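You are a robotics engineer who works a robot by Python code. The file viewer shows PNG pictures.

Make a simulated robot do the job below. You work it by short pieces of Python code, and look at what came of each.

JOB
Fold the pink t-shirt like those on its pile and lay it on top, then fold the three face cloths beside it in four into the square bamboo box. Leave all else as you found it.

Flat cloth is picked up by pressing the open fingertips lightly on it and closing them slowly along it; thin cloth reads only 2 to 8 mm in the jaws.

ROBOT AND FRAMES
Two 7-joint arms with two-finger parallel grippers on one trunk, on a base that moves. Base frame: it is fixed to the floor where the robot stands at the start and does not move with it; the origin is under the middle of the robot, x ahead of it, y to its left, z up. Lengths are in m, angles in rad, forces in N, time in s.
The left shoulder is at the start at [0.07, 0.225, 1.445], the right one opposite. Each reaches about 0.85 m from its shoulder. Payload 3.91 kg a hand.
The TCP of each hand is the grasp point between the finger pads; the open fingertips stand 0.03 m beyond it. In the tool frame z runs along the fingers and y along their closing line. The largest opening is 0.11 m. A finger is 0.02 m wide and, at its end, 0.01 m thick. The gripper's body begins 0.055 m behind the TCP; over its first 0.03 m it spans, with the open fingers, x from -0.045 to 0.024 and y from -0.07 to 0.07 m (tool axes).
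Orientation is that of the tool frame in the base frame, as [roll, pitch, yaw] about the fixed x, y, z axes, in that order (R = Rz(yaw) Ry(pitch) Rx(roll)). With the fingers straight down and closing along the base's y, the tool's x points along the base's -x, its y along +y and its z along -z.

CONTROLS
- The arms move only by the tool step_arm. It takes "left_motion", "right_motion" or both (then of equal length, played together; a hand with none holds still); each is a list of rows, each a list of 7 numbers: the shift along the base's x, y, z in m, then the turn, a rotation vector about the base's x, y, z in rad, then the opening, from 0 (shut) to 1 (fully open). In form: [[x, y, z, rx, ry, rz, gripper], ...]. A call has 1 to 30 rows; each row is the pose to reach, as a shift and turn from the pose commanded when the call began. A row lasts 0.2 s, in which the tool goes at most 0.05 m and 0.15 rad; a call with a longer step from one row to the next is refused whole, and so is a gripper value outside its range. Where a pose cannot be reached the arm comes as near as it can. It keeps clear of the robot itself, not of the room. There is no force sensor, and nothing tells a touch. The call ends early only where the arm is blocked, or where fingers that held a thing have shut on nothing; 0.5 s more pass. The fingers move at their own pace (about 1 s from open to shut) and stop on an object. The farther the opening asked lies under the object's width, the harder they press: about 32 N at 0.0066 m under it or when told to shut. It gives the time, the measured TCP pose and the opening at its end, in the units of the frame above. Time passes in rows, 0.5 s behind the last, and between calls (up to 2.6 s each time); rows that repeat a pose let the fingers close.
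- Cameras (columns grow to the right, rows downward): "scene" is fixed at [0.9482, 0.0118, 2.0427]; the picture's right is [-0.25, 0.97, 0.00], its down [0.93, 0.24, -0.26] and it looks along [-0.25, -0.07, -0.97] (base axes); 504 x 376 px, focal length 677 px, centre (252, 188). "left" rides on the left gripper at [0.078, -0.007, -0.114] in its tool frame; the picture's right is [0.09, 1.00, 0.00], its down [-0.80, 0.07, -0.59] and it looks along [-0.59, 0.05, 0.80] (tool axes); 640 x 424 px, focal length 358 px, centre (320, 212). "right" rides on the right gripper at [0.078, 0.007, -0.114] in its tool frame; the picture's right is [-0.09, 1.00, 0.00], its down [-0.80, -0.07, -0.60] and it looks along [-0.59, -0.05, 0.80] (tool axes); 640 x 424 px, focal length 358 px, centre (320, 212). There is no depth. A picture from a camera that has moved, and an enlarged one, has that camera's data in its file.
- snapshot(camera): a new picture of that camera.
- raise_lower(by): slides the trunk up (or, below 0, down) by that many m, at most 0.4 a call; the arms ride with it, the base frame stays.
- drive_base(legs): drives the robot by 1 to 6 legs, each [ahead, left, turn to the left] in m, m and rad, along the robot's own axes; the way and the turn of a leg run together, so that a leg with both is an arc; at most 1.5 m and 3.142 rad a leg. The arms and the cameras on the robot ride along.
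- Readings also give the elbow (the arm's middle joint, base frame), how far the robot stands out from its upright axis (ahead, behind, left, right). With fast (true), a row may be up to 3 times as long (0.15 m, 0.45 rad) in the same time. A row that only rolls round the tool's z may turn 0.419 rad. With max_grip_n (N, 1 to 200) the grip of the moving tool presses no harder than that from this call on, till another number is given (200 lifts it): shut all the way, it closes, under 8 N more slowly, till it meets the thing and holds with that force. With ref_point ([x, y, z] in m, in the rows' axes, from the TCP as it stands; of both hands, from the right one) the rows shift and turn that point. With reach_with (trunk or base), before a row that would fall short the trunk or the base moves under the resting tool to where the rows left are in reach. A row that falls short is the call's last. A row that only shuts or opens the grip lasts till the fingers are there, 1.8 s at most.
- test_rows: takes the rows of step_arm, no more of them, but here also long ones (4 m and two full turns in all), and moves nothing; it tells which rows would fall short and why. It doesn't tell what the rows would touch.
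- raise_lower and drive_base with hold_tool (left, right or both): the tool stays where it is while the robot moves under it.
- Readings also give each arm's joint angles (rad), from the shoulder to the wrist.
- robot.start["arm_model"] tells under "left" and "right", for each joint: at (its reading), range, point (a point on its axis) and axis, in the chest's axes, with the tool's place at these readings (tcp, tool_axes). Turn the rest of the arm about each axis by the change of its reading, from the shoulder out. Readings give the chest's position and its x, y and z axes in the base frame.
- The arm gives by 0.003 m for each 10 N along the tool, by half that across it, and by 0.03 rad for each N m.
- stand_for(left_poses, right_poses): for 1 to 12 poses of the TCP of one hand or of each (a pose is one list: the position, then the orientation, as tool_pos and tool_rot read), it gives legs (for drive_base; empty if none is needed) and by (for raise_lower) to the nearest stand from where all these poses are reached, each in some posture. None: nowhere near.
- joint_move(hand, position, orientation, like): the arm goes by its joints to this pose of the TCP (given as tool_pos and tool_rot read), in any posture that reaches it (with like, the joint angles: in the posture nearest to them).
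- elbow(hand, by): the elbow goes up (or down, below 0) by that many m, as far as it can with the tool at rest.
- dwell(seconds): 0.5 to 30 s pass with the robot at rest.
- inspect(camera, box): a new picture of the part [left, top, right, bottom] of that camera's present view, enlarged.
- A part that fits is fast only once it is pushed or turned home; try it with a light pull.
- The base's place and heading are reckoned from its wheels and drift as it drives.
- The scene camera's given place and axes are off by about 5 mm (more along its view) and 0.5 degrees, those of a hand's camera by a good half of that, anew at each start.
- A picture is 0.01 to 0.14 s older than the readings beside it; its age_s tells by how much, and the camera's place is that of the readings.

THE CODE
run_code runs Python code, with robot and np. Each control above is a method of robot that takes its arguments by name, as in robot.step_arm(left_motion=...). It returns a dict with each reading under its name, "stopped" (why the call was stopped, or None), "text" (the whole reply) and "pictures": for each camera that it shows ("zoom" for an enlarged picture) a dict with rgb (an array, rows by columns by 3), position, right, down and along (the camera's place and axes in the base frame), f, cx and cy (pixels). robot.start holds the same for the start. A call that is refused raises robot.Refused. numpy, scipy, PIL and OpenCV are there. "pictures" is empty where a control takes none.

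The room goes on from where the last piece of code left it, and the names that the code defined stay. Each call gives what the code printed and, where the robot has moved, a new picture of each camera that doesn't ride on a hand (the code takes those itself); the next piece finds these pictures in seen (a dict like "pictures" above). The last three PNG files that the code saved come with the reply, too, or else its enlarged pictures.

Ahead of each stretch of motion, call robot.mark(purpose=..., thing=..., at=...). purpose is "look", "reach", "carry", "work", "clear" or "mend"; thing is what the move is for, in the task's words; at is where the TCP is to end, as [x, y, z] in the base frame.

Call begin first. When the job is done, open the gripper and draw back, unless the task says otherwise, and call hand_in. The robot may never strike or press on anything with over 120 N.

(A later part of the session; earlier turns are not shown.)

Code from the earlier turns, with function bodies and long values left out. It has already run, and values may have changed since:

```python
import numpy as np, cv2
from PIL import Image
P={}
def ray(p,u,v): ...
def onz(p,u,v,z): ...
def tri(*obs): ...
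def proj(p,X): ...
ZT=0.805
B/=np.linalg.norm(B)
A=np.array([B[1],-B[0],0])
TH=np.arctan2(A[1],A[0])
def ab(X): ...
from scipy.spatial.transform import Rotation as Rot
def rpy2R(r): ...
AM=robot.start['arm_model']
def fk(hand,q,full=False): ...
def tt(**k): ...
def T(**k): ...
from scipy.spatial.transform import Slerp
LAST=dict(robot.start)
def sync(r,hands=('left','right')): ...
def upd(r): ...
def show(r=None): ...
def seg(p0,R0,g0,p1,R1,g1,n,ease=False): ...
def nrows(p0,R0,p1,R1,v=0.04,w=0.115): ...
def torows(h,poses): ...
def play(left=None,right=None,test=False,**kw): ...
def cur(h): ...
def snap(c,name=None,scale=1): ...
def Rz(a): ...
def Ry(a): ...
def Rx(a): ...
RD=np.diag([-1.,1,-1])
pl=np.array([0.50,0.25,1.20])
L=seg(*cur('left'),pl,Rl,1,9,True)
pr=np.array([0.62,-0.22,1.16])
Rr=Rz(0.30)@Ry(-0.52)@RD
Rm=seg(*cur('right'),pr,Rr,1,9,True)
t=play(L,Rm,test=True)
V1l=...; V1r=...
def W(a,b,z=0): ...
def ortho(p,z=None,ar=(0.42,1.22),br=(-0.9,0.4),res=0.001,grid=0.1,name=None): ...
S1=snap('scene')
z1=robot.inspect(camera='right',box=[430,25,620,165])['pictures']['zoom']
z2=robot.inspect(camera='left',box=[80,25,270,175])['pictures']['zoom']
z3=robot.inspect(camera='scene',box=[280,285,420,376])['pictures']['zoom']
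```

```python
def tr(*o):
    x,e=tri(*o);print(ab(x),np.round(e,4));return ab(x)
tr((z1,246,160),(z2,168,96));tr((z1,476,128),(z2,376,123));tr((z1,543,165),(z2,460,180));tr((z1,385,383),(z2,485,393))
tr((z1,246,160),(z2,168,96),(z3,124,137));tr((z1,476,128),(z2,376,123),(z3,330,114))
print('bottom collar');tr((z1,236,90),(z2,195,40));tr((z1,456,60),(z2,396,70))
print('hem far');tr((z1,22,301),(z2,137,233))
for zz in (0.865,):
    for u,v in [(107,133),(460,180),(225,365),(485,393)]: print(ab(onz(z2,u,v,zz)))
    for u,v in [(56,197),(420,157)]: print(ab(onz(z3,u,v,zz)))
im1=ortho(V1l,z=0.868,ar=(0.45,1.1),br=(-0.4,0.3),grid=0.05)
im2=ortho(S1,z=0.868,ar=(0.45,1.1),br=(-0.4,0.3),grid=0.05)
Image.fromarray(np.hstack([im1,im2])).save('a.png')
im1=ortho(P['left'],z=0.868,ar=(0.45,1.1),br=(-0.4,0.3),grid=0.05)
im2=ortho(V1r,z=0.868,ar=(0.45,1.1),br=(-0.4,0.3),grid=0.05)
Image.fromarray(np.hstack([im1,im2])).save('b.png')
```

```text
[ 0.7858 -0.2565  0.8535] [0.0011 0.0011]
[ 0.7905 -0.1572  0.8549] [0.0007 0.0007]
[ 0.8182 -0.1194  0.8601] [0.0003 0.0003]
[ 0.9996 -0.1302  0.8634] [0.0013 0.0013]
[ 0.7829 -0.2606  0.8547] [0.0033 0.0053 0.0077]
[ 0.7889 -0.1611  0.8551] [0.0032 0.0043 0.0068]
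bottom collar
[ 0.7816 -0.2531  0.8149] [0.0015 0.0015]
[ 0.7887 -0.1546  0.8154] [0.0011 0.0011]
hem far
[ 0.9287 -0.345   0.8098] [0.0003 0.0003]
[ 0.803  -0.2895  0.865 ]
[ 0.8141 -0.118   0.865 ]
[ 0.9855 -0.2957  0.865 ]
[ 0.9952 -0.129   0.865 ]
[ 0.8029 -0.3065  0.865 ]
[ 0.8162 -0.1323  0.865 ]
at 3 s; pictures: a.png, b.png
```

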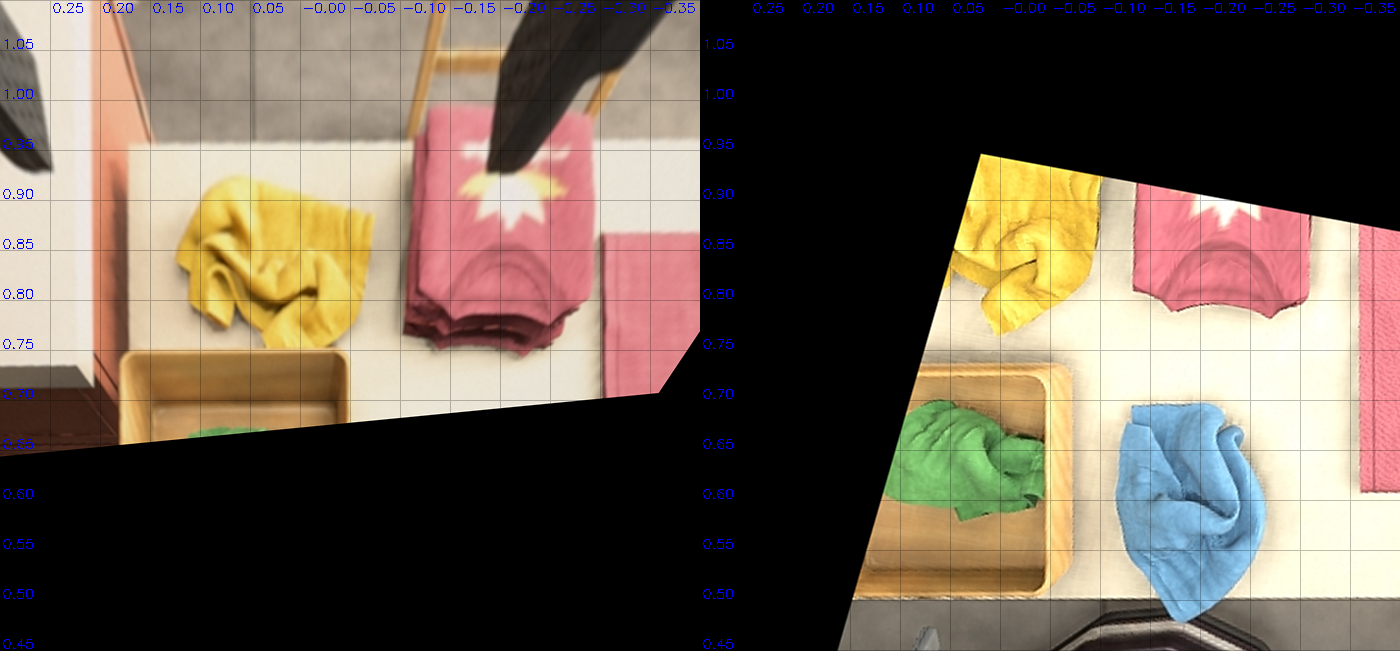

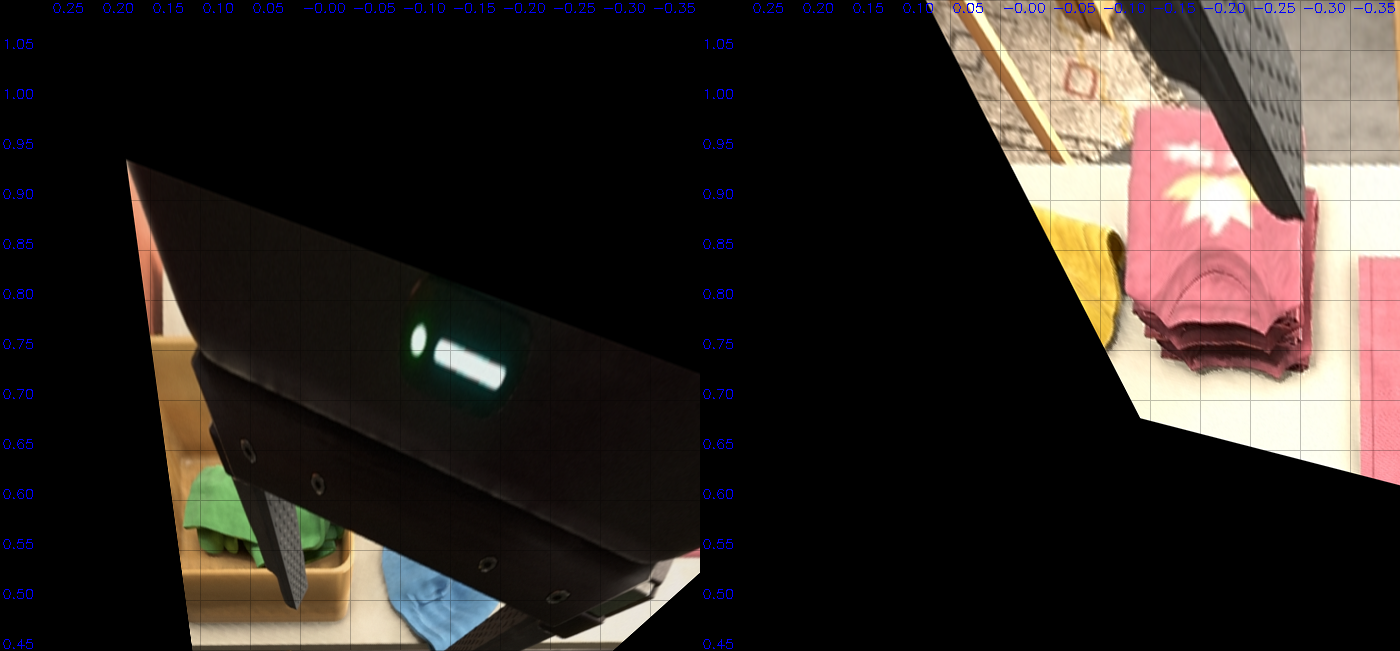

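```python
from scipy.optimize import least_squares
RT=Rz(TH)
def TR(yaw=0,ta=0,tb=0):
    # tool down; yaw about z rel. to table frame; ta>0: fingers lean to +a ; tb>0: fingers lean to +b
    return RT@Ry(-ta)@Rx(tb)@Rz(yaw)@RD
def ik(hand,p,R,q0=None):
    lo,hi=np.array(AM[hand]['range']).T;mid=(lo+hi)/2
    q0=np.array(AM[hand]['at']) if q0 is None else q0
    def f(q):
        pp,RR=fk(hand,q)
        return np.r_[(pp-p)*100,Rot.from_matrix(RR@R.T).as_rotvec()*30,0.3*((q-mid)/(hi-mid))**3]
    s_=least_squares(f,np.clip(q0,lo+1e-3,hi-1e-3),bounds=(lo,hi),max_nfev=60)
    pp,RR=fk(hand,s_.x)
    return s_.x,np.linalg.norm(pp-p),Rot.from_matrix(RR@R.T).magnitude()
H=np.pi/2
keys=[('right',0.532,-0.665,0.838,H,0),('right',0.68,-0.665,0.99,H,0),('right',0.82,-0.665,0.86,H,-0.4),('right',0.995,-0.665,0.838,H,0),('right',0.85,-0.665,0.99,H,0),('right',0.70,-0.665,0.86,H,0.5),
('left',0.61,-0.365,0.838,-H,0),('left',0.915,-0.365,0.838,-H,0),('left',0.85,-0.365,0.92,-H,0),('left',0.75,-0.365,0.86,-H,-0.5),('left',0.9,-0.21,0.92,0,0)]
for a0,b0,cz in [(0.33,-0.47,1.25),(0.37,-0.46,1.25),(0.37,-0.46,1.32),(0.40,-0.45,1.3)]:
    print(a0,b0,cz)
    for h,a,b,z,y,ta in keys:
        p=np.array([a-a0-0.005,b-b0,z-cz]);R=RT.T@TR(y,ta)
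        q0=np.array(AM[h]['at']);q0[6]+= y*(1 if h=='left' else -1)
        q,e,er=ik(h,p,R,q0);print('  ',h,a,b,z,np.round(q,2),round(e,4),round(er,3),'elbow',np.round(fk(h,q,True)[2][3]+[a0,b0,cz],2))
```

```text
0.33 -0.47 1.25
   right 0.532 -0.665 0.838 [-0.7   0.55 -0.52  2.45  0.92 -1.61 -1.75] 0.0001 0.0 elbow [ 0.24 -0.84  1.04]
   right 0.68 -0.665 0.99 [-0.29  0.03 -0.1   2.44  0.   -2.01 -1.46] 0.04 0.147 elbow [ 0.33 -0.7   0.96]
   right 0.82 -0.665 0.86 [ 0.41 -0.04 -0.04  1.28  0.   -2.01 -1.52] 0.0383 0.083 elbow [ 0.53 -0.68  0.98]
   right 0.995 -0.665 0.838 [ 0.94  0.05 -0.07  0.51 -0.65 -1.43 -0.92] 0.0 0.0 elbow [ 0.65 -0.71  1.09]
   right 0.85 -0.665 0.99 [ 0.36 -0.02 -0.06  1.75  0.   -2.01 -1.5 ] 0.0337 0.112 elbow [ 0.52 -0.69  0.98]
   right 0.7 -0.665 0.86 [-0.05  0.95 -0.52  2.28 -0.89 -1.1   0.26] 0.0001 0.0 elbow [ 0.4  -0.93  1.07]
   left 0.61 -0.365 0.838 [-0.28  0.38 -0.68  2.23  0.47 -1.8  -1.27] 0.0 0.0 elbow [ 0.33 -0.15  0.97]
   left 0.915 -0.365 0.838 [ 0.52 -0.12 -0.17  1.17 -0.11 -1.7  -1.25] 0.0 0.0 elbow [ 0.56 -0.28  1.  ]
   left 0.85 -0.365 0.92 [ 0.4  -0.02 -0.37  1.61  0.3  -2.01 -1.5 ] 0.0 0.0 elbow [ 0.53 -0.26  0.98]
   left 0.75 -0.365 0.86 [ 0.19 -0.15 -0.18  1.46  0.   -2.01 -1.33] 0.0592 0.158 elbow [ 0.47 -0.29  0.96]
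   left 0.9 -0.21 0.92 [ 0.49  0.08 -0.04  1.45  0.25 -1.95 -0.24] 0.0 0.0 elbow [ 0.55 -0.22  1.  ]
0.37 -0.46 1.25
   right 0.532 -0.665 0.838 [-1.   -0.16  0.2   2.51 -0.94 -1.46 -0.87] 0.0003 0.0 elbow [ 0.2  -0.64  1.07]
   right 0.68 -0.665 0.99 [-0.4   0.03 -0.08  2.51  0.   -2.01 -1.49] 0.0427 0.111 elbow [ 0.34 -0.69  0.97]
   right 0.82 -0.665 0.86 [ 0.22 -0.02 -0.03  1.51  0.   -2.01 -1.53] 0.0443 0.124 elbow [ 0.52 -0.68  0.96]
   right 0.995 -0.665 0.838 [ 0.74  0.04  0.06  0.83 -0.87 -1.59 -0.77] 0.0 0.0 elbow [ 0.65 -0.7   1.04]
   right 0.85 -0.665 0.99 [ 0.21 -0.01 -0.05  1.94  0.   -2.01 -1.52] 0.039 0.14 elbow [ 0.52 -0.68  0.96]
   right 0.7 -0.665 0.86 [-0.07  1.19 -0.69  2.39 -0.6  -1.07  0.24] 0.0001 0.0 elbow [ 0.44 -0.96  1.13]
   left 0.61 -0.365 0.838 [-0.28  0.51 -0.85  2.29  0.57 -1.76 -1.17] 0.0 0.0 elbow [ 0.37 -0.1   0.99]
   left 0.915 -0.365 0.838 [ 0.39 -0.09 -0.32  1.35  0.25 -1.76 -1.49] 0.0 0.0 elbow [ 0.57 -0.27  0.98]
   left 0.85 -0.365 0.92 [ 0.24 -0.08 -0.3   1.77  0.   -2.01 -1.27] 0.0051 0.017 elbow [ 0.53 -0.26  0.97]
   left 0.75 -0.365 0.86 [ 0.02 -0.14 -0.24  1.65  0.   -2.01 -1.29] 0.058 0.182 elbow [ 0.46 -0.28  0.95]
   left 0.9 -0.21 0.92 [ 0.36  0.07 -0.03  1.64  0.19 -2.01 -0.17] 0.0001 0.0 elbow [ 0.56 -0.21  0.98]
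0.37 -0.46 1.32
   right 0.532 -0.665 0.838 [-0.    1.15 -1.04  2.28 -0.95 -0.96  0.62] 0.0001 0.0 elbow [ 0.45 -0.95  1.18]
   right 0.68 -0.665 0.99 [-0.39  0.04 -0.08  2.42  0.01 -2.01 -1.49] 0.0047 0.017 elbow [ 0.34 -0.69  1.04]
   right 0.82 -0.665 0.86 [ 0.25 -0.02 -0.03  1.37  0.   -2.01 -1.53] 0.0043 0.011 elbow [ 0.53 -0.68  1.03]
   right 0.995 -0.665 0.838 [ 0.79  0.1  -0.16  0.58 -0.73 -1.29 -0.81] 0.0 0.0 elbow [ 0.66 -0.71  1.13]
   right 0.85 -0.665 0.99 [ 0.19 -0.01 -0.05  1.84  0.   -2.01 -1.52] 0.0077 0.027 elbow [ 0.51 -0.68  1.03]
   right 0.7 -0.665 0.86 [-0.35  0.99 -0.65  2.2   0.02 -1.   -0.47] 0.0 0.0 elbow [ 0.39 -0.93  1.15]
   left 0.61 -0.365 0.838 [-0.39  0.39 -0.77  2.1   0.6  -1.56 -1.33] 0.0 0.0 elbow [ 0.34 -0.13  1.05]
   left 0.915 -0.365 0.838 [ 0.48 -0.04 -0.18  1.05 -0.85 -1.51 -0.55] 0.0 0.0 elbow [ 0.59 -0.25  1.06]
   left 0.85 -0.365 0.92 [ 0.22  0.   -0.42  1.64  0.34 -1.86 -1.49] 0.0 0.0 elbow [ 0.52 -0.24  1.03]
   left 0.75 -0.365 0.86 [ 0.08 -0.14 -0.22  1.47  0.   -2.01 -1.31] 0.0218 0.059 elbow [ 0.48 -0.28  1.03]
   left 0.9 -0.21 0.92 [ 0.31  0.07 -0.07  1.51  0.37 -1.83 -0.31] 0.0 0.0 elbow [ 0.55 -0.21  1.04]
0.4 -0.45 1.3
   right 0.532 -0.665 0.838 [-0.38  1.22 -0.75  2.38 -0.83 -1.01  0.47] 0.0001 0.0 elbow [ 0.44 -0.95  1.19]
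   right 0.68 -0.665 0.99 [-0.49  0.03 -0.05  2.51  0.01 -2.01 -1.53] 0.0137 0.02 elbow [ 0.34 -0.68  1.03]
   right 0.82 -0.665 0.86 [ 0.12 -0.01 -0.02  1.54  0.   -2.01 -1.55] 0.0201 0.058 elbow [ 0.52 -0.67  1.01]
   right 0.995 -0.665 0.838 [ 0.62  0.08  0.01  0.89 -0.87 -1.49 -0.76] 0.0 0.0 elbow [ 0.66 -0.7   1.07]
   right 0.85 -0.665 0.99 [ 0.08 -0.   -0.03  1.99  0.   -2.01 -1.55] 0.0193 0.071 elbow [ 0.51 -0.67  1.  ]
   right 0.7 -0.665 0.86 [-0.39  1.16 -0.72  2.31  0.13 -1.   -0.42] 0.0001 0.0 elbow [ 0.43 -0.94  1.17]
   left 0.61 -0.365 0.838 [-0.33  0.51 -0.94  2.19  0.64 -1.59 -1.18] 0.0 0.0 elbow [ 0.39 -0.09  1.04]
   left 0.915 -0.365 0.838 [ 0.28 -0.09 -0.29  1.36 -0.01 -1.65 -1.26] 0.0 0.0 elbow [ 0.57 -0.26  1.02]
   left 0.85 -0.365 0.92 [ 0.17  0.04 -0.48  1.78  0.33 -1.93 -1.41] 0.0 0.0 elbow [ 0.53 -0.22  1.01]
   left 0.75 -0.365 0.86 [-0.04 -0.13 -0.27  1.63  0.   -2.01 -1.27] 0.0321 0.099 elbow [ 0.47 -0.27  1.  ]
   left 0.9 -0.21 0.92 [ 0.22  0.09 -0.09  1.68  0.33 -1.91 -0.24] 0.0 0.0 elbow [ 0.55 -0.2   1.01]
at 3 s; pictures: none, as the robot has not moved
```

```python
def vtest(a0,b0,cz,left=None,right=None,th=None):
    th=TH if th is None else th
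    x,y,h=LAST['robot x, y, heading'];c=np.array([x,y,0]);Rv=Rz(h-th);o=W(a0,b0)
    dz=np.array([0,0,LAST['chest position'][2]-cz])
    f=lambda Ls:[(Rv@(p-o)+c+dz,Rv@R,g) for p,R,g in Ls] if Ls else None
    return play(f(left),f(right),test=True)
def arc(a0,a1,b0,b1,z0,z1,h,yaw0,yaw1,ta1,n,g=0,ta0=0):
    out=[]
    for i in range(1,n+1):
        t=i/n;u=(1-np.cos(np.pi*t))/2;u=0.75*u+0.25*t
        out.append((W(a0+(a1-a0)*u,b0+(b1-b0)*u,z0+(z1-z0)*u+h*np.sin(np.pi*t)),TR(yaw0+(yaw1-yaw0)*u,ta0+(ta1-ta0)*u),g))
    return out
def PP(a,b,z,yaw=0,ta=0,tb=0,g=0): return (W(a,b,z),TR(yaw,ta,tb),g)
for a0,b0,cz in [(0.38,-0.44,1.445),(0.38,-0.44,1.39),(0.38,-0.44,1.35),(0.41,-0.44,1.38)]:
    Rn=[PP(0.54,-0.665,0.93,H),PP(0.54,-0.665,0.838,H)]+arc(0.55,0.80,-0.665,-0.665,0.838,0.85,0.1,H,H,-0.5,8)+[PP(0.86,-0.665,0.87,H,-0.5)]
    Ln=[PP(0.62,-0.365,0.93,-H),PP(0.62,-0.365,0.838,-H)]+arc(0.63,0.72,-0.365,-0.365,0.838,0.85,0.04,-H,-H,-0.5,8)+[PP(0.78,-0.365,0.87,-H,-0.5)]
    Rf=[PP(0.98,-0.665,0.9,H),PP(0.995,-0.665,0.838,H)]+arc(0.98,0.73,-0.665,-0.665,0.838,0.85,0.1,H,H,0.5,8)
    Lf=[PP(0.91,-0.365,0.9,-H),PP(0.91,-0.365,0.838,-H)]+arc(0.90,0.81,-0.365,-0.365,0.838,0.85,0.04,-H,-H,0.5,8)
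    print(a0,b0,cz,vtest(a0,b0,cz,Ln+Lf,Rn+Rf))
```

```text
0.38 -0.44 1.445 left hand would fall short: row 1, 2, 3, 4, 5, 6, 7, 8, 9, 10, 11, 12, 13, 14, 15, 16, 17, 18 (row 1: the arm would meet the robot's body; short by 0.375 m and 1.85 rad; another posture of the arm reaches the last pose; with reach_with the robot looks for a place from which the rows are in reach)
right hand would fall short: row 1, 2, 3, 4, 13 (row 1: the arm would meet the robot's body; short by 0.11 m and 0.297 rad; another posture of the arm reaches the last pose; with reach_with the robot looks for a place from which the rows are in reach)
0.38 -0.44 1.39 left hand would fall short: row 1, 2, 3, 4, 5, 6, 7, 8, 9, 10, 11, 12, 13, 14, 15, 16, 17, 18, 19, 20 (row 1: the arm would meet the robot's body; short by 0.354 m and 1.885 rad; another posture of the arm reaches the last pose; with reach_with the robot looks for a place from which the rows are in reach)
right hand would fall short: row 7, 8 (row 7: joint 6 at its end (1 is at the shoulder); short by 0.011 m and 0.035 rad; another posture of the arm reaches the last pose; with reach_with the robot looks for a place from which the rows are in reach)
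0.38 -0.44 1.35 left hand would fall short: row 1, 2, 3, 4, 5, 6, 7, 8, 9, 10, 11, 12, 13, 14, 15, 16, 17, 18, 19, 20, 21 (row 1: the arm would meet the robot's body; short by 0.334 m and 1.885 rad; another posture of the arm reaches the last pose; with reach_with the robot looks for a place from which the rows are in reach)
right hand would fall short: row 2 (row 2: the arm would meet the robot's body; short by 0.033 m and 0.0 rad; another posture of the arm reaches the last pose; with reach_with the robot looks for a place from which the rows are in reach)
0.41 -0.44 1.38 left hand would fall short: row 1, 2, 3, 4, 5, 6, 7, 8, 9, 10, 11, 12, 13, 14, 15, 16, 17, 18, 19, 20 (row 1: the arm would meet the robot's body; short by 0.369 m and 1.885 rad; another posture of the arm reaches the last pose; with reach_with the robot looks for a place from which the rows are in reach)
right hand would fall short: row 1, 2, 7, 8, 9 (row 1: the arm would meet the robot's body; short by 0.012 m and 0.035 rad; another posture of the arm reaches the last pose; with reach_with the robot looks for a place from which the rows are in reach)
at 3 s; pictures: scene
```

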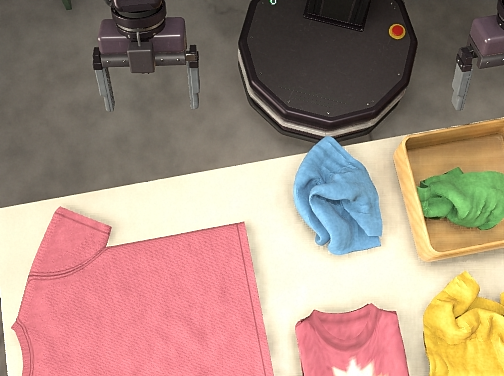

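```python
def vtest(a0,b0,cz,left=None,right=None,th=None,preL=(),preR=()):
    th=TH if th is None else th
    x,y,h=LAST['robot x, y, heading'];c=np.array([x,y,0]);Rv=Rz(h-th);o=W(a0,b0)
    dz=np.array([0,0,LAST['chest position'][2]-cz])
    f=lambda Ls,pre:list(pre)+[(Rv@(p-o)+c+dz,Rv@R,g) for p,R,g in Ls] if Ls else None
    return play(f(left,preL),f(right,preR),test=True)
preL=[(np.array([0.45,0.2,1.05]),Ry(-0.3)@RD,1)];preR=[(np.array([0.48,-0.22,1.02]),Ry(-0.3)@RD,1)]
Rn=[PP(0.54,-0.665,0.91,H),PP(0.54,-0.665,0.838,H)]+arc(0.55,0.80,-0.665,-0.665,0.838,0.85,0.09,H,H,-0.45,8)+[PP(0.86,-0.665,0.87,H,-0.45)]
Ln=[PP(0.62,-0.365,0.91,-H),PP(0.62,-0.365,0.838,-H)]+arc(0.63,0.72,-0.365,-0.365,0.838,0.85,0.04,-H,-H,-0.45,8)+[PP(0.78,-0.365,0.87,-H,-0.45)]
for a0,b0,cz in [(0.30,-0.46,1.445),(0.34,-0.45,1.445),(0.38,-0.44,1.445),(0.34,-0.45,1.40),(0.38,-0.44,1.39),(0.38,-0.44,1.37)]:
    print(a0,b0,cz,vtest(a0,b0,cz,Ln+Lf,Rn+Rf,preL=preL,preR=preR).replace('with reach_with the robot looks for a place from which the rows are in reach',''))
```

```text
0.3 -0.46 1.445 left hand would fall short: row 14, 15 (row 14: the arm is stretched; short by 0.053 m and 0.0 rad; another posture of the arm reaches the last pose; )
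right hand would fall short: row 11, 12, 13, 14, 15 (row 11: the arm is stretched; short by 0.003 m and 0.0 rad; another posture of the arm reaches the last pose; )
0.34 -0.45 1.445 left hand would fall short: row 14 (row 14: the arm is stretched; short by 0.005 m and 0.0 rad; another posture of the arm reaches the last pose; )
right hand would fall short: row 12, 13, 14, 15 (row 12: the arm is stretched; short by 0.01 m and 0.0 rad; another posture of the arm reaches the last pose; )
0.38 -0.44 1.445 left hand would fall short: row 12, 13 (row 12: the arm would meet the robot's body; short by 0.042 m and 0.0 rad; another posture of the arm reaches the last pose; )
right hand would fall short: row 12, 13, 14 (row 12: joint 3 at its end (1 is at the shoulder); short by 0.019 m and 0.0 rad; another posture of the arm reaches the last pose; )
0.34 -0.45 1.4 left hand would fall short: row 12, 13, 14, 15, 16 (row 12: the arm would meet the robot's body; short by 0.021 m and 0.0 rad; another posture of the arm reaches the last pose; )
right hand would fall short: row 14 (row 14: the arm is stretched; short by 0.043 m and 0.0 rad; another posture of the arm reaches the last pose; )
0.38 -0.44 1.39 right hand would fall short: row 2, 3, 4 (row 2: the arm would meet the robot's body; short by 0.088 m and 0.436 rad; another posture of the arm reaches the last pose; )
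0.38 -0.44 1.37 right hand would fall short: row 8, 9, 10 (row 8: joint 6 at its end (1 is at the shoulder); short by 0.018 m and 0.035 rad; another posture of the arm reaches the last pose; )
at 3 s; pictures: scene
```

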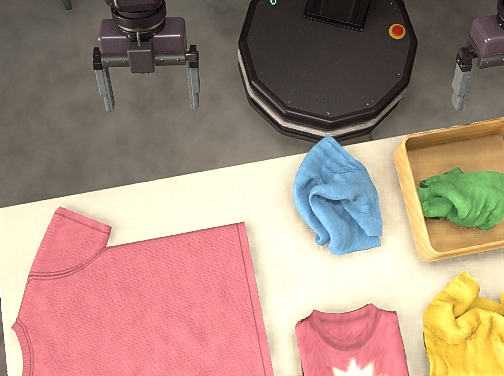

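```python
def legto(a0,b0,th=None):
    th=TH if th is None else th
    x,y,h=LAST['robot x, y, heading'];d=Rz(-h)@(W(a0,b0)-np.array([x,y,0]));t=th-h
    if abs(t)<1e-3: return [float(d[0]),float(d[1]),float(t)]
    V=np.array([[np.sin(t)/t,-(1-np.cos(t))/t],[(1-np.cos(t))/t,np.sin(t)/t]]);u=np.linalg.solve(V,d[:2])
    return [float(u[0]),float(u[1]),float(t)]
def base_ab():
    x,y,h=LAST['robot x, y, heading'];return np.r_[ab(np.array([x,y,0]))[:2],h-TH]
def clean(t): return t.replace('with reach_with the robot looks for a place from which the rows are in reach','').replace('another posture of the arm reaches the last pose;','')
Rn=[PP(0.54,-0.665,0.91,H),PP(0.54,-0.665,0.838,H)]+arc(0.55,0.80,-0.665,-0.665,0.838,0.85,0.09,H,H,-0.3,8)+[PP(0.85,-0.665,0.86,H,-0.25)]
Ln=[PP(0.62,-0.365,0.91,-H),PP(0.62,-0.365,0.838,-H)]+arc(0.63,0.72,-0.365,-0.365,0.838,0.85,0.04,-H,-H,-0.3,8)+[PP(0.78,-0.365,0.86,-H,-0.25)]
t=clean(vtest(0.33,-0.46,1.445,Ln,Rn,preL=preL,preR=preR));print(t)
leg=legto(0.33,-0.46);print(leg)
if 'short' not in t:
    robot.mark(purpose='reach',thing='pink t-shirt',at=W(0.80,-0.68,1.16).tolist())
    r=robot.drive_base(legs=[leg]);upd(r);sync(r);show();print(base_ab(),r['text'][:300])
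    V2l=snap('left','left',1.6);V2r=snap('right','right',1.6)
```

```text
every row is in reach
[0.42565274956051397, -0.376992529079992, 0.4371419150232806]
left [0.8573 0.1539 1.2002] ab [ 0.8412 -0.226   1.2002] [ 3.138  0.415 -2.281] w 0.11 err [0. 0. 0.] q [0.188, 0.218, -0.12, 2.121, 0.049, -1.925, 0.52]
right [ 1.16   -0.2251  1.1607] ab [ 0.9535 -0.6979  1.1607] [ 3.142  0.524 -2.421] w 0.11 err [0. 0. 0.] q [0.461, -0.178, 0.36, 1.637, -0.782, -1.587, 0.155]
t 7.0 stopped None base [0.5059, -0.2782, 0.421] chest [0.5099, -0.2764, 1.4447]
[ 0.3392 -0.4672 -0.0191] time: 7.0
left_tool_pos: [0.8573, 0.1539, 1.2002]
left_tool_rot: [3.138, 0.415, -2.281]
left_grip_width: 0.11
left_joint angles: [0.188, 0.218, -0.12, 2.121, 0.049, -1.925, 0.52]
left_elbow: [0.518, 0.043, 1.16]
right_tool_pos: [1.16, -0.2251, 1.1607]
right_tool_rot: [3.142, 0.524, -2.421]
right_gri
at 7 s; pictures: scene, left.png, right.png
```

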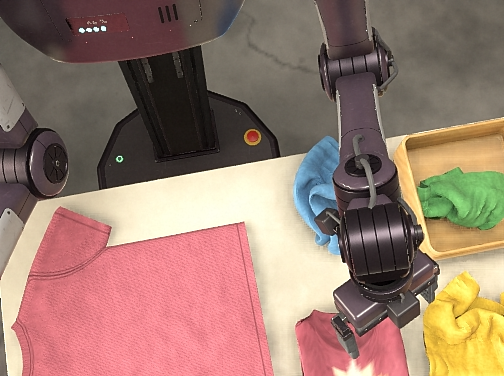

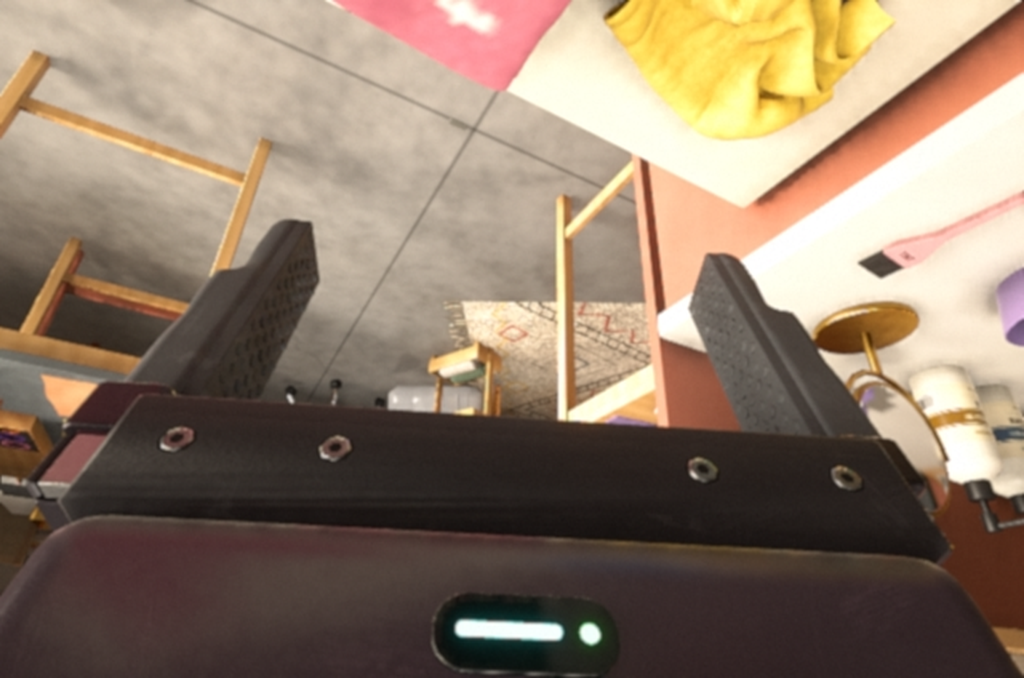

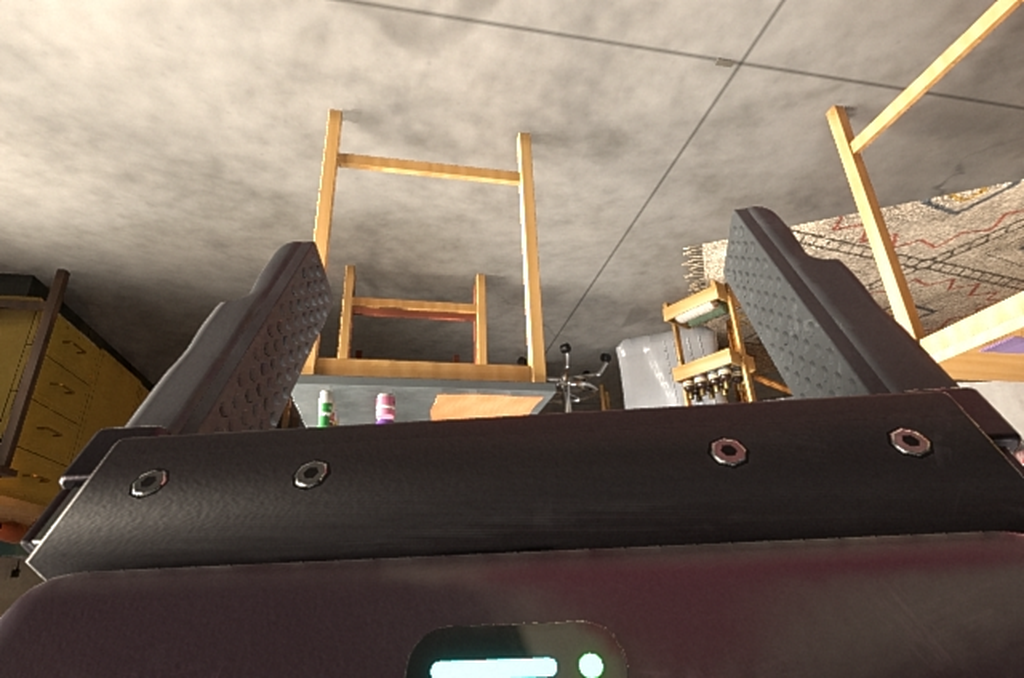

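```python
from scipy.interpolate import PchipInterpolator
from scipy.spatial.transform import RotationSpline
def path(h,wps,n=None,v=0.042,w=0.125,start=None,ease=True):
    pts=[start or cur(h)]+list(wps)
    d=[max(np.linalg.norm(b[0]-a[0])/v,Rot.from_matrix(b[1]@a[1].T).magnitude()/w,0.05) for a,b in zip(pts,pts[1:])]
    t=np.r_[0,np.cumsum(d)]
    Pf=PchipInterpolator(t,np.array([p[0] for p in pts]),axis=0);Gf=lambda x:np.interp(x,t,[p[2] for p in pts])
    Rf=Slerp(t,Rot.from_matrix(np.array([p[1] for p in pts])))
    def gen(n):
        u=np.arange(1,n+1)/n
        if ease: u=0.7*u+0.3*(3*u*u-2*u**3)
        u=np.clip(u*t[-1],0,t[-1]);return [(Pf(x),Rf(x).as_matrix(),float(Gf(x))) for x in u]
    if n: return gen(n)
    n=max(1,int(np.ceil(t[-1])))
    while True:
        o=gen(n);q=[pts[0]]+o
        if all(np.linalg.norm(b[0]-a[0])<=min(0.049,v*1.2) and Rot.from_matrix(b[1]@a[1].T).magnitude()<=0.147 for a,b in zip(q,q[1:])): return o
        n+=1
def both(wl,wr,**k):
    n=max(len(path('left',wl,**k)),len(path('right',wr,**k)))
    return path('left',wl,n=n,**k),path('right',wr,n=n,**k)
def ok(L=None,R=None):
    t=clean(play(L,R,test=True))
    if 'short' in t: print(t)
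    return 'short' not in t
G=lambda w:w/0.11
L,Rm=both([PP(0.76,-0.27,1.07,0,0.33,g=0.8),PP(0.66,-0.34,0.96,-H*0.7,0.08,g=0.5),PP(0.618,-0.365,0.90,-H,g=G(0.038))],
          [PP(0.78,-0.69,1.04,0.35,0.33,g=0.8),PP(0.60,-0.675,0.95,H*0.7,0.05,g=0.5),PP(0.54,-0.665,0.90,H,g=G(0.038))])
print(len(L))
if ok(L,Rm):
    robot.mark(purpose='reach',thing='pink t-shirt, near side',at=Rm[-1][0].tolist())
    r=play(L,Rm);show()
    V3l=snap('left','left',1.6);V3r=snap('right','right',1.6)
```

```text
17
right hand would fall short: row 2, 3, 4, 5, 6, 7, 8, 9, 10, 11, 12, 13, 14, 15, 16, 17 (row 2: the arm would meet the robot's body; short by 0.01 m and 0.017 rad;  )
at 7 s; pictures: scene
```

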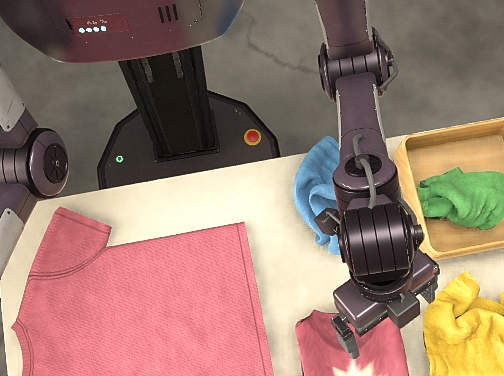

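```python
for w1 in [PP(0.80,-0.69,1.04,0.0,0.40,g=0.8),PP(0.78,-0.69,1.03,0.1,0.40,g=0.8)]:
    L,Rm=both([PP(0.76,-0.27,1.07,0,0.33,g=0.8),PP(0.66,-0.34,0.96,-H*0.7,0.08,g=0.5),PP(0.618,-0.365,0.90,-H,g=G(0.038))],
          [w1,PP(0.62,-0.675,0.95,H*0.55,0.12,g=0.5),PP(0.54,-0.665,0.90,H,g=G(0.038))])
    if ok(L,Rm):
        robot.mark(purpose='reach',thing='pink t-shirt, near side',at=Rm[-1][0].tolist())
        r=play(L,Rm);show()
        V3l=snap('left','left',1.6);V3r=snap('right','right',1.6)
        break
```

```text
left [ 0.7142 -0.0664  0.9008] ab [ 0.6178 -0.3644  0.9008] [-3.136 -0.002  2.007] w 0.0379 err [-0.0004  0.0005  0.0008] q [-0.339, 0.26, -0.41, 1.845, -0.583, -1.407, -0.508]
right [ 0.7712 -0.3713  0.9   ] ab [ 0.5395 -0.6645  0.9   ] [ 3.136  0.002 -1.129] w 0.037 err [-0.0007  0.0002  0.    ] q [-0.501, 0.651, -0.375, 2.007, -0.845, -1.127, -0.12]
t 12.1 stopped None base [0.5059, -0.2782, 0.423] chest [0.5064, -0.2787, 1.4448]
at 12 s; pictures: scene, left.png, right.png
```

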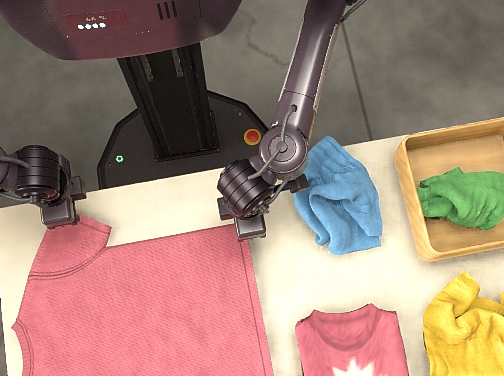

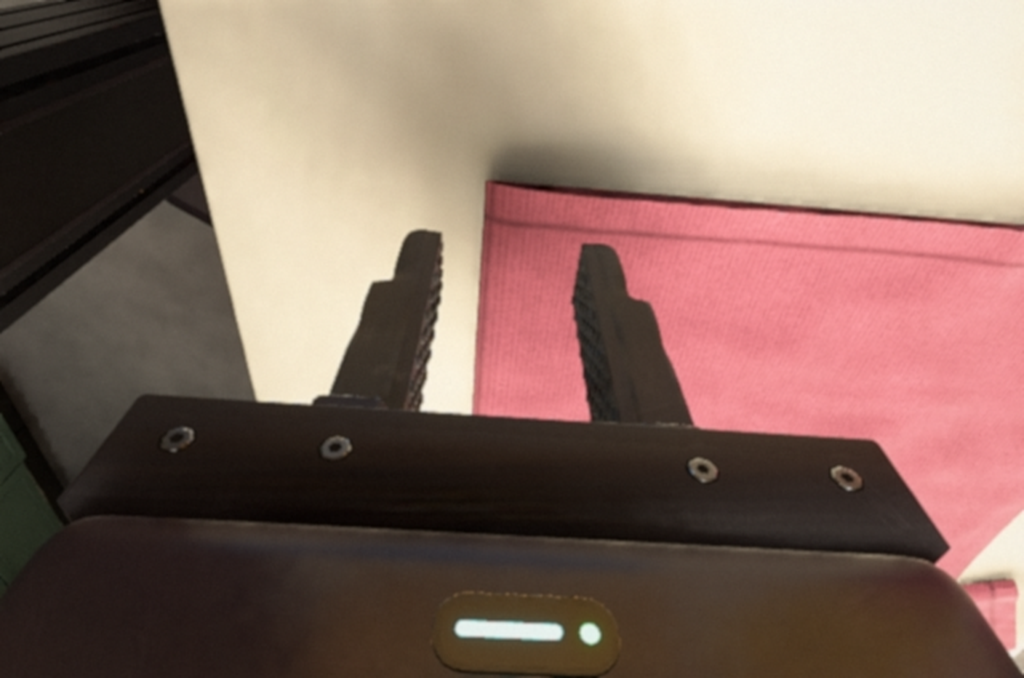

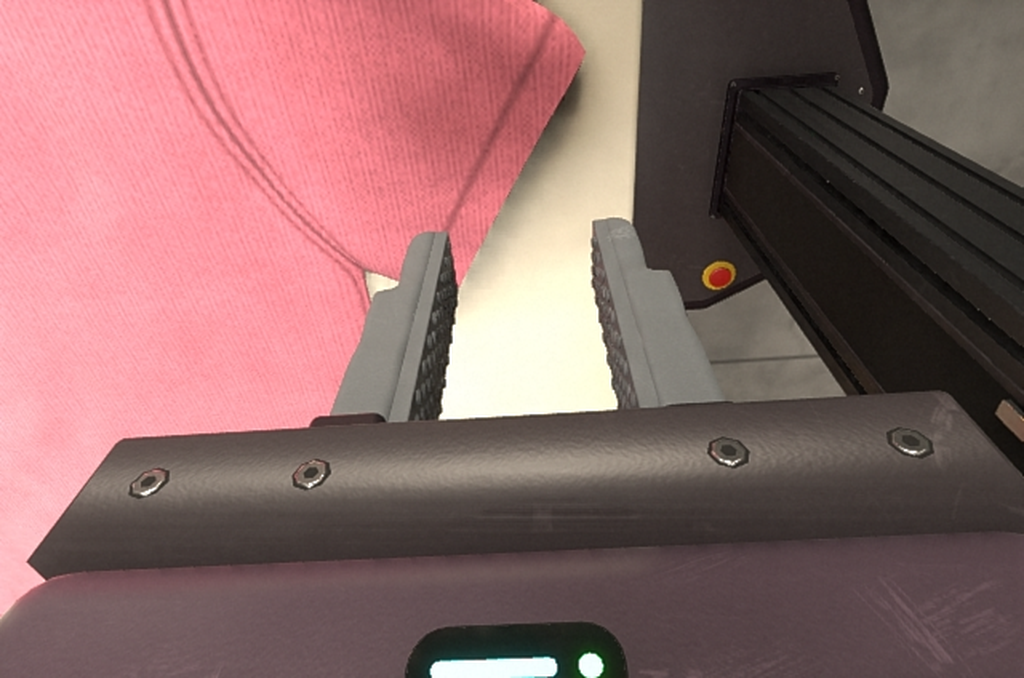

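```python
ZT=0.808
k=dict(ar=(0.45,1.05),br=(-0.85,-0.28),grid=0.05)
Image.fromarray(np.hstack([ortho(V3l,**k),ortho(V3r,**k)])).save('a.png')
for z in (0.80,0.805,0.81):
    print(z,'hem',ab(onz(V3l,486/1.6,181/1.6,z)),'edgeL',ab(onz(V3l,160/1.6,0,z)),ab(onz(V3l,257/1.6,400/1.6,z)),'side',ab(onz(V3l,474/1.6,412/1.6,z)))
    print('  tip',ab(onz(V3r,585/1.6,52/1.6,z)),'pit',ab(onz(V3r,367/1.6,272/1.6,z)),'edgeR',ab(onz(V3r,643/1.6,0,z)),ab(onz(V3r,635/1.6,230/1.6,z)))
    print('  scene tip',ab(onz(S1,60.5,207,z)),'pit',ab(onz(S1,107,247,z)),'hem',ab(onz(S1,244.5,222,z)))
print(ab(V3l['position']),ab(V3r['position']))
for V,h in((V3l,'left'),(V3r,'right')):
    p,R,g=cur(h);p=np.array(LAST[h+'_tool_pos']);R=rpy2R(LAST[h+'_tool_rot']);w=LAST[h+'_grip_width']
    print(h,[np.round(proj(V,p+R@np.array([x,y*w/2,0.03]))*1.6) for x in(0.01,-0.01) for y in(-1,1)])
```

```text
0.8 hem [ 0.6077 -0.37    0.8   ] edgeL [ 0.4985 -0.3184  0.8   ] [ 0.4986 -0.4942  0.8   ] side [ 0.6086 -0.4929  0.8   ]
  tip [ 0.5102 -0.7028  0.8   ] pit [ 0.604  -0.6256  0.8   ] edgeR [ 0.4913 -0.7164  0.8   ] [ 0.4907 -0.635   0.8   ]
  scene tip [ 0.5018 -0.6939  0.8   ] pit [ 0.5938 -0.6173  0.8   ] hem [ 0.5938 -0.3576  0.8   ]
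0.805 hem [ 0.6078 -0.3681  0.805 ] edgeL [ 0.5011 -0.3176  0.805 ] [ 0.5012 -0.4894  0.805 ] side [ 0.6086 -0.4881  0.805 ]
  tip [ 0.5107 -0.7038  0.805 ] pit [ 0.6023 -0.6284  0.805 ] edgeR [ 0.4922 -0.7171  0.805 ] [ 0.4917 -0.6375  0.805 ]
  scene tip [ 0.5033 -0.6927  0.805 ] pit [ 0.5949 -0.6164  0.805 ] hem [ 0.5949 -0.3578  0.805 ]
0.81 hem [ 0.6079 -0.3661  0.81  ] edgeL [ 0.5037 -0.3169  0.81  ] [ 0.5039 -0.4846  0.81  ] side [ 0.6087 -0.4833  0.81  ]
  tip [ 0.5112 -0.7047  0.81  ] pit [ 0.6007 -0.6311  0.81  ] edgeR [ 0.4932 -0.7177  0.81  ] [ 0.4927 -0.64    0.81  ]
  scene tip [ 0.5048 -0.6915  0.81  ] pit [ 0.596  -0.6155  0.81  ] hem [ 0.5959 -0.3579  0.81  ]
[ 0.6118 -0.2873  1.0152] [ 0.5323 -0.7425  1.0138]
left [array([446., 219.]), array([584., 230.]), array([444., 282.]), array([573., 292.])]
right [array([439., 232.]), array([574., 221.]), array([450., 294.]), array([576., 284.])]
at 12 s; pictures: a.png
```

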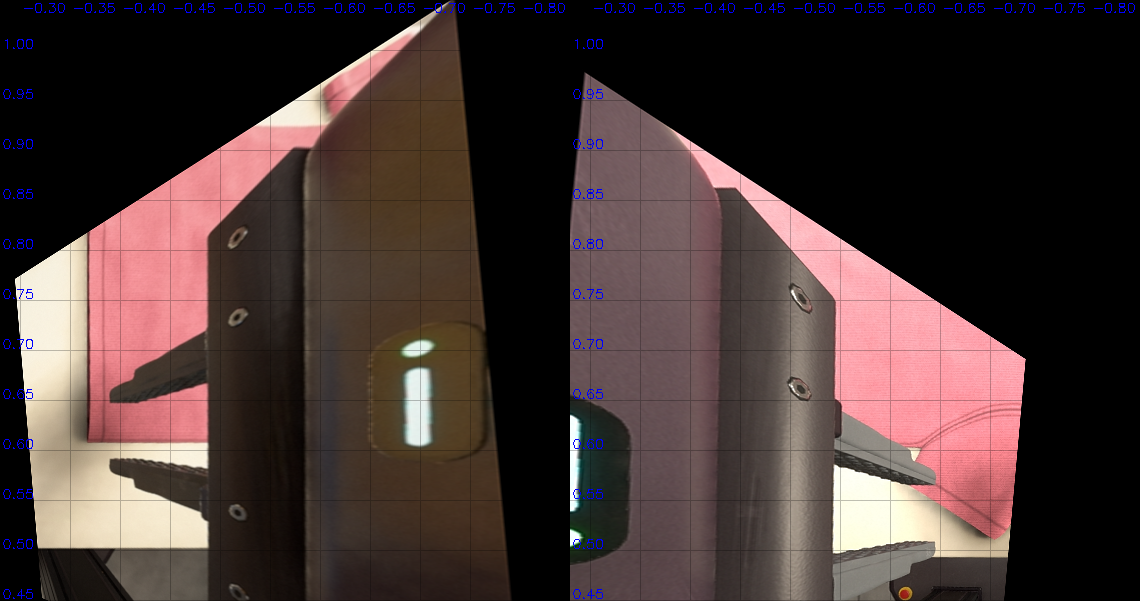

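```python
ZT=0.802
L,Rm=both([PP(0.630,-0.386,0.862,-H,g=G(0.036)),PP(0.630,-0.386,0.835,-H,g=G(0.036))],[PP(0.548,-0.683,0.862,H,g=G(0.036)),PP(0.548,-0.683,0.835,H,g=G(0.036))],v=0.02)
if ok(L,Rm):
    robot.mark(purpose='reach',thing='pink t-shirt, near side',at=Rm[-1][0].tolist())
    r=play(L,Rm);show()
    V4l=snap('left','left',1.6);V4r=snap('right','right',1.6)
```

```text
left [ 0.7344 -0.0807  0.8348] ab [ 0.63   -0.3859  0.8348] [-3.136 -0.003  2.009] w 0.0379 err [-0.      0.0001 -0.0002] q [-0.161, 0.295, -0.621, 1.564, -0.443, -1.234, -0.469]
right [ 0.7861 -0.3842  0.8351] ab [ 0.5475 -0.6825  0.8351] [ 3.136  0.002 -1.129] w 0.037 err [-0.0007  0.0002  0.0001] q [-0.394, 0.684, -0.532, 1.777, -0.588, -0.976, -0.293]
t 13.4 stopped None base [0.5059, -0.2782, 0.423] chest [0.5071, -0.2787, 1.4447]
at 13 s; pictures: scene, left.png, right.png
```

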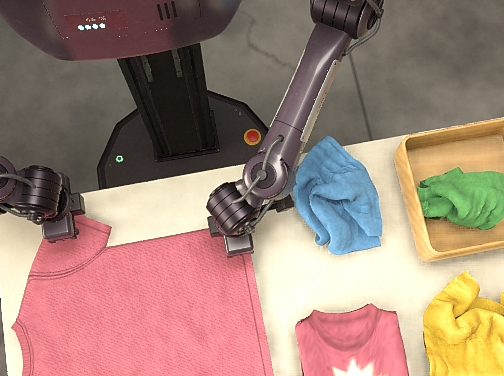

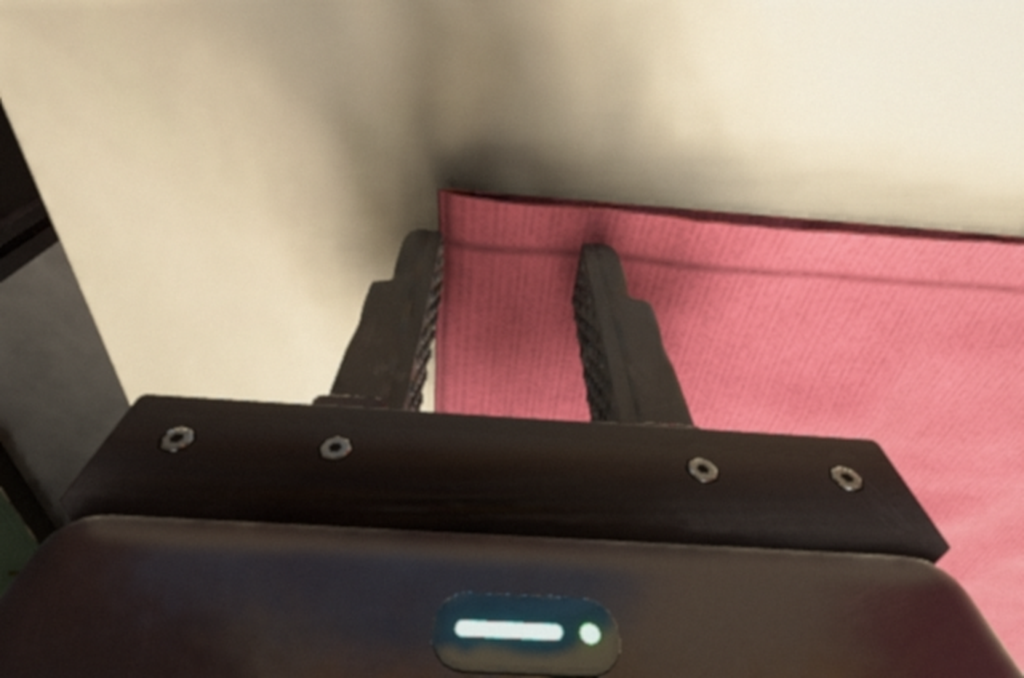

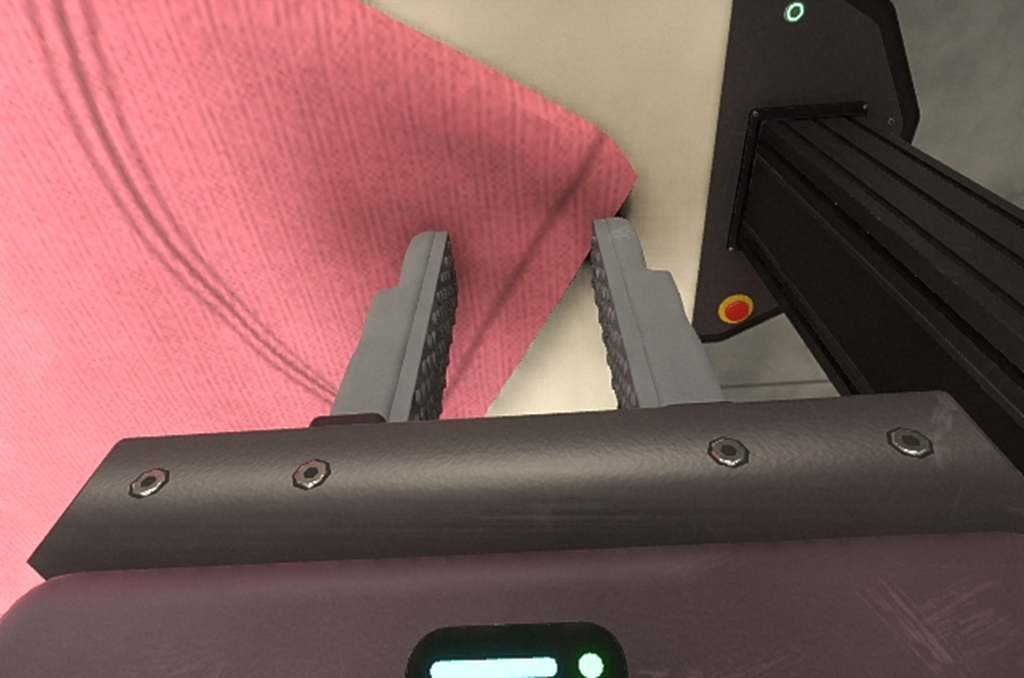

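```python
def sweep(p,q,ar,br,zs,res=0.0004):
    out=[]
    for z in zs:
        i1=ortho(p,z,ar,br,res,None).astype(np.float32).mean(2);i2=ortho(q,z,ar,br,res,None).astype(np.float32).mean(2)
        f=lambda i:cv2.GaussianBlur(i,(0,0),1.5)-cv2.GaussianBlur(i,(0,0),12)
        a_,b_=f(i1),f(i2);m=10
        c=cv2.matchTemplate(a_,b_[m:-m,m:-m],cv2.TM_CCOEFF_NORMED);_,mx,_,loc=cv2.minMaxLoc(c)
        out.append((round(z,4),round(float(c[m,m]),2),round(mx,2),(loc[0]-m,loc[1]-m)))
    return out
for o in sweep(V3r,V4r,(0.58,0.66),(-0.72,-0.655),np.arange(0.792,0.812,0.002)): print(o)
tr((V3l,486/1.6,181/1.6),(V4l,440/1.6,190/1.6));tr((V3r,585/1.6,52/1.6),(V4r,637/1.6,177/1.6))
for z in(0.795,0.80,0.805): print(z,ab(onz(V3l,160/1.6,0,z))[0],ab(onz(V4l,1/1.6,100/1.6,z))[0],ab(onz(V4l,129/1.6,405/1.6,z))[0],'|',ab(onz(V3r,643/1.6,0,z))[0],ab(onz(V4r,733/1.6,0,z))[0],ab(onz(V4r,694/1.6,330/1.6,z))[0])
z=robot.inspect(camera='left',box=[240,90,420,200]);z=robot.inspect(camera='right',box=[240,90,420,200])
```

```text
(np.float64(0.792), 0.15, 0.84, (8, 10))
(np.float64(0.794), -0.04, 0.84, (7, 9))
(np.float64(0.796), -0.27, 0.85, (6, 8))
(np.float64(0.798), -0.45, 0.87, (5, 7))
(np.float64(0.8), -0.52, 0.88, (4, 6))
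(np.float64(0.802), -0.44, 0.9, (3, 5))
(np.float64(0.804), -0.19, 0.91, (2, 4))
(np.float64(0.806), 0.19, 0.92, (1, 3))
(np.float64(0.808), 0.59, 0.92, (0, 2))
(np.float64(0.81), 0.83, 0.91, (-1, 1))
(np.float64(0.812), 0.82, 0.9, (-2, 0))
[ 0.6075 -0.3746  0.7878] [0. 0.]
[ 0.5115 -0.7031  0.8037] [0.001 0.001]
0.795 0.4958191187731587 0.49554436239572414 0.49546191416420676 | 0.49033021398791166 0.4901749214813365 0.48969582106851967
0.8 0.4984521777075769 0.49970000341675724 0.4996202251409236 | 0.49128920186938896 0.49181400600521324 0.4913504810284437
0.805 0.5010852366419951 0.5038556444377903 0.5037785361176406 | 0.49224818975086626 0.49345309052908987 0.49300514098836773
at 13 s; pictures: 064_zoom.png, 065_zoom.png
```

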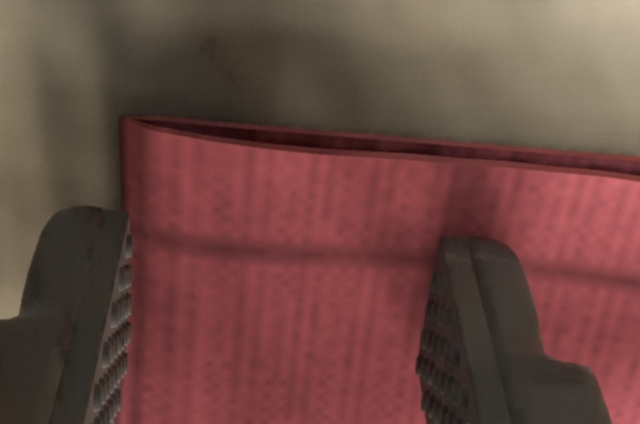

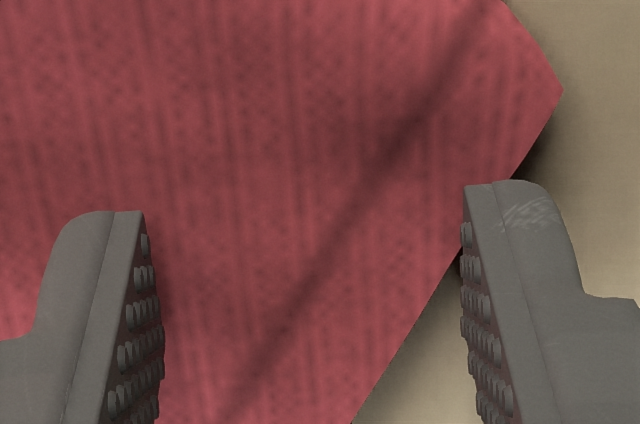

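```python
L=[PP(0.631,-0.386,z,-H,g=G(0.036)) for z in(0.831,0.827)];Rm=[PP(0.549,-0.683,z,H,g=G(0.036)) for z in(0.831,0.827)]
r=play(L,Rm);show()
z=robot.inspect(camera='left',box=[220,80,440,226]);z=robot.inspect(camera='right',box=[220,80,440,226])
```

```text
left [ 0.7361 -0.0798  0.8315] ab [ 0.6319 -0.3858  0.8315] [ 3.14  -0.003  2.009] w 0.0348 err [0.0008 0.0006 0.0045] q [-0.145, 0.297, -0.635, 1.545, -0.429, -1.22, -0.471]
right [ 0.7875 -0.3834  0.8318] ab [ 0.5491 -0.6824  0.8318] [-3.142  0.    -1.131] w 0.0357 err [-0.0002  0.0006  0.0048] q [-0.382, 0.679, -0.541, 1.758, -0.576, -0.97, -0.302]
t 14.3 stopped None base [0.5059, -0.2782, 0.423] chest [0.5048, -0.2789, 1.4449]
at 14 s; pictures: scene, 067_zoom.png, 068_zoom.png
```

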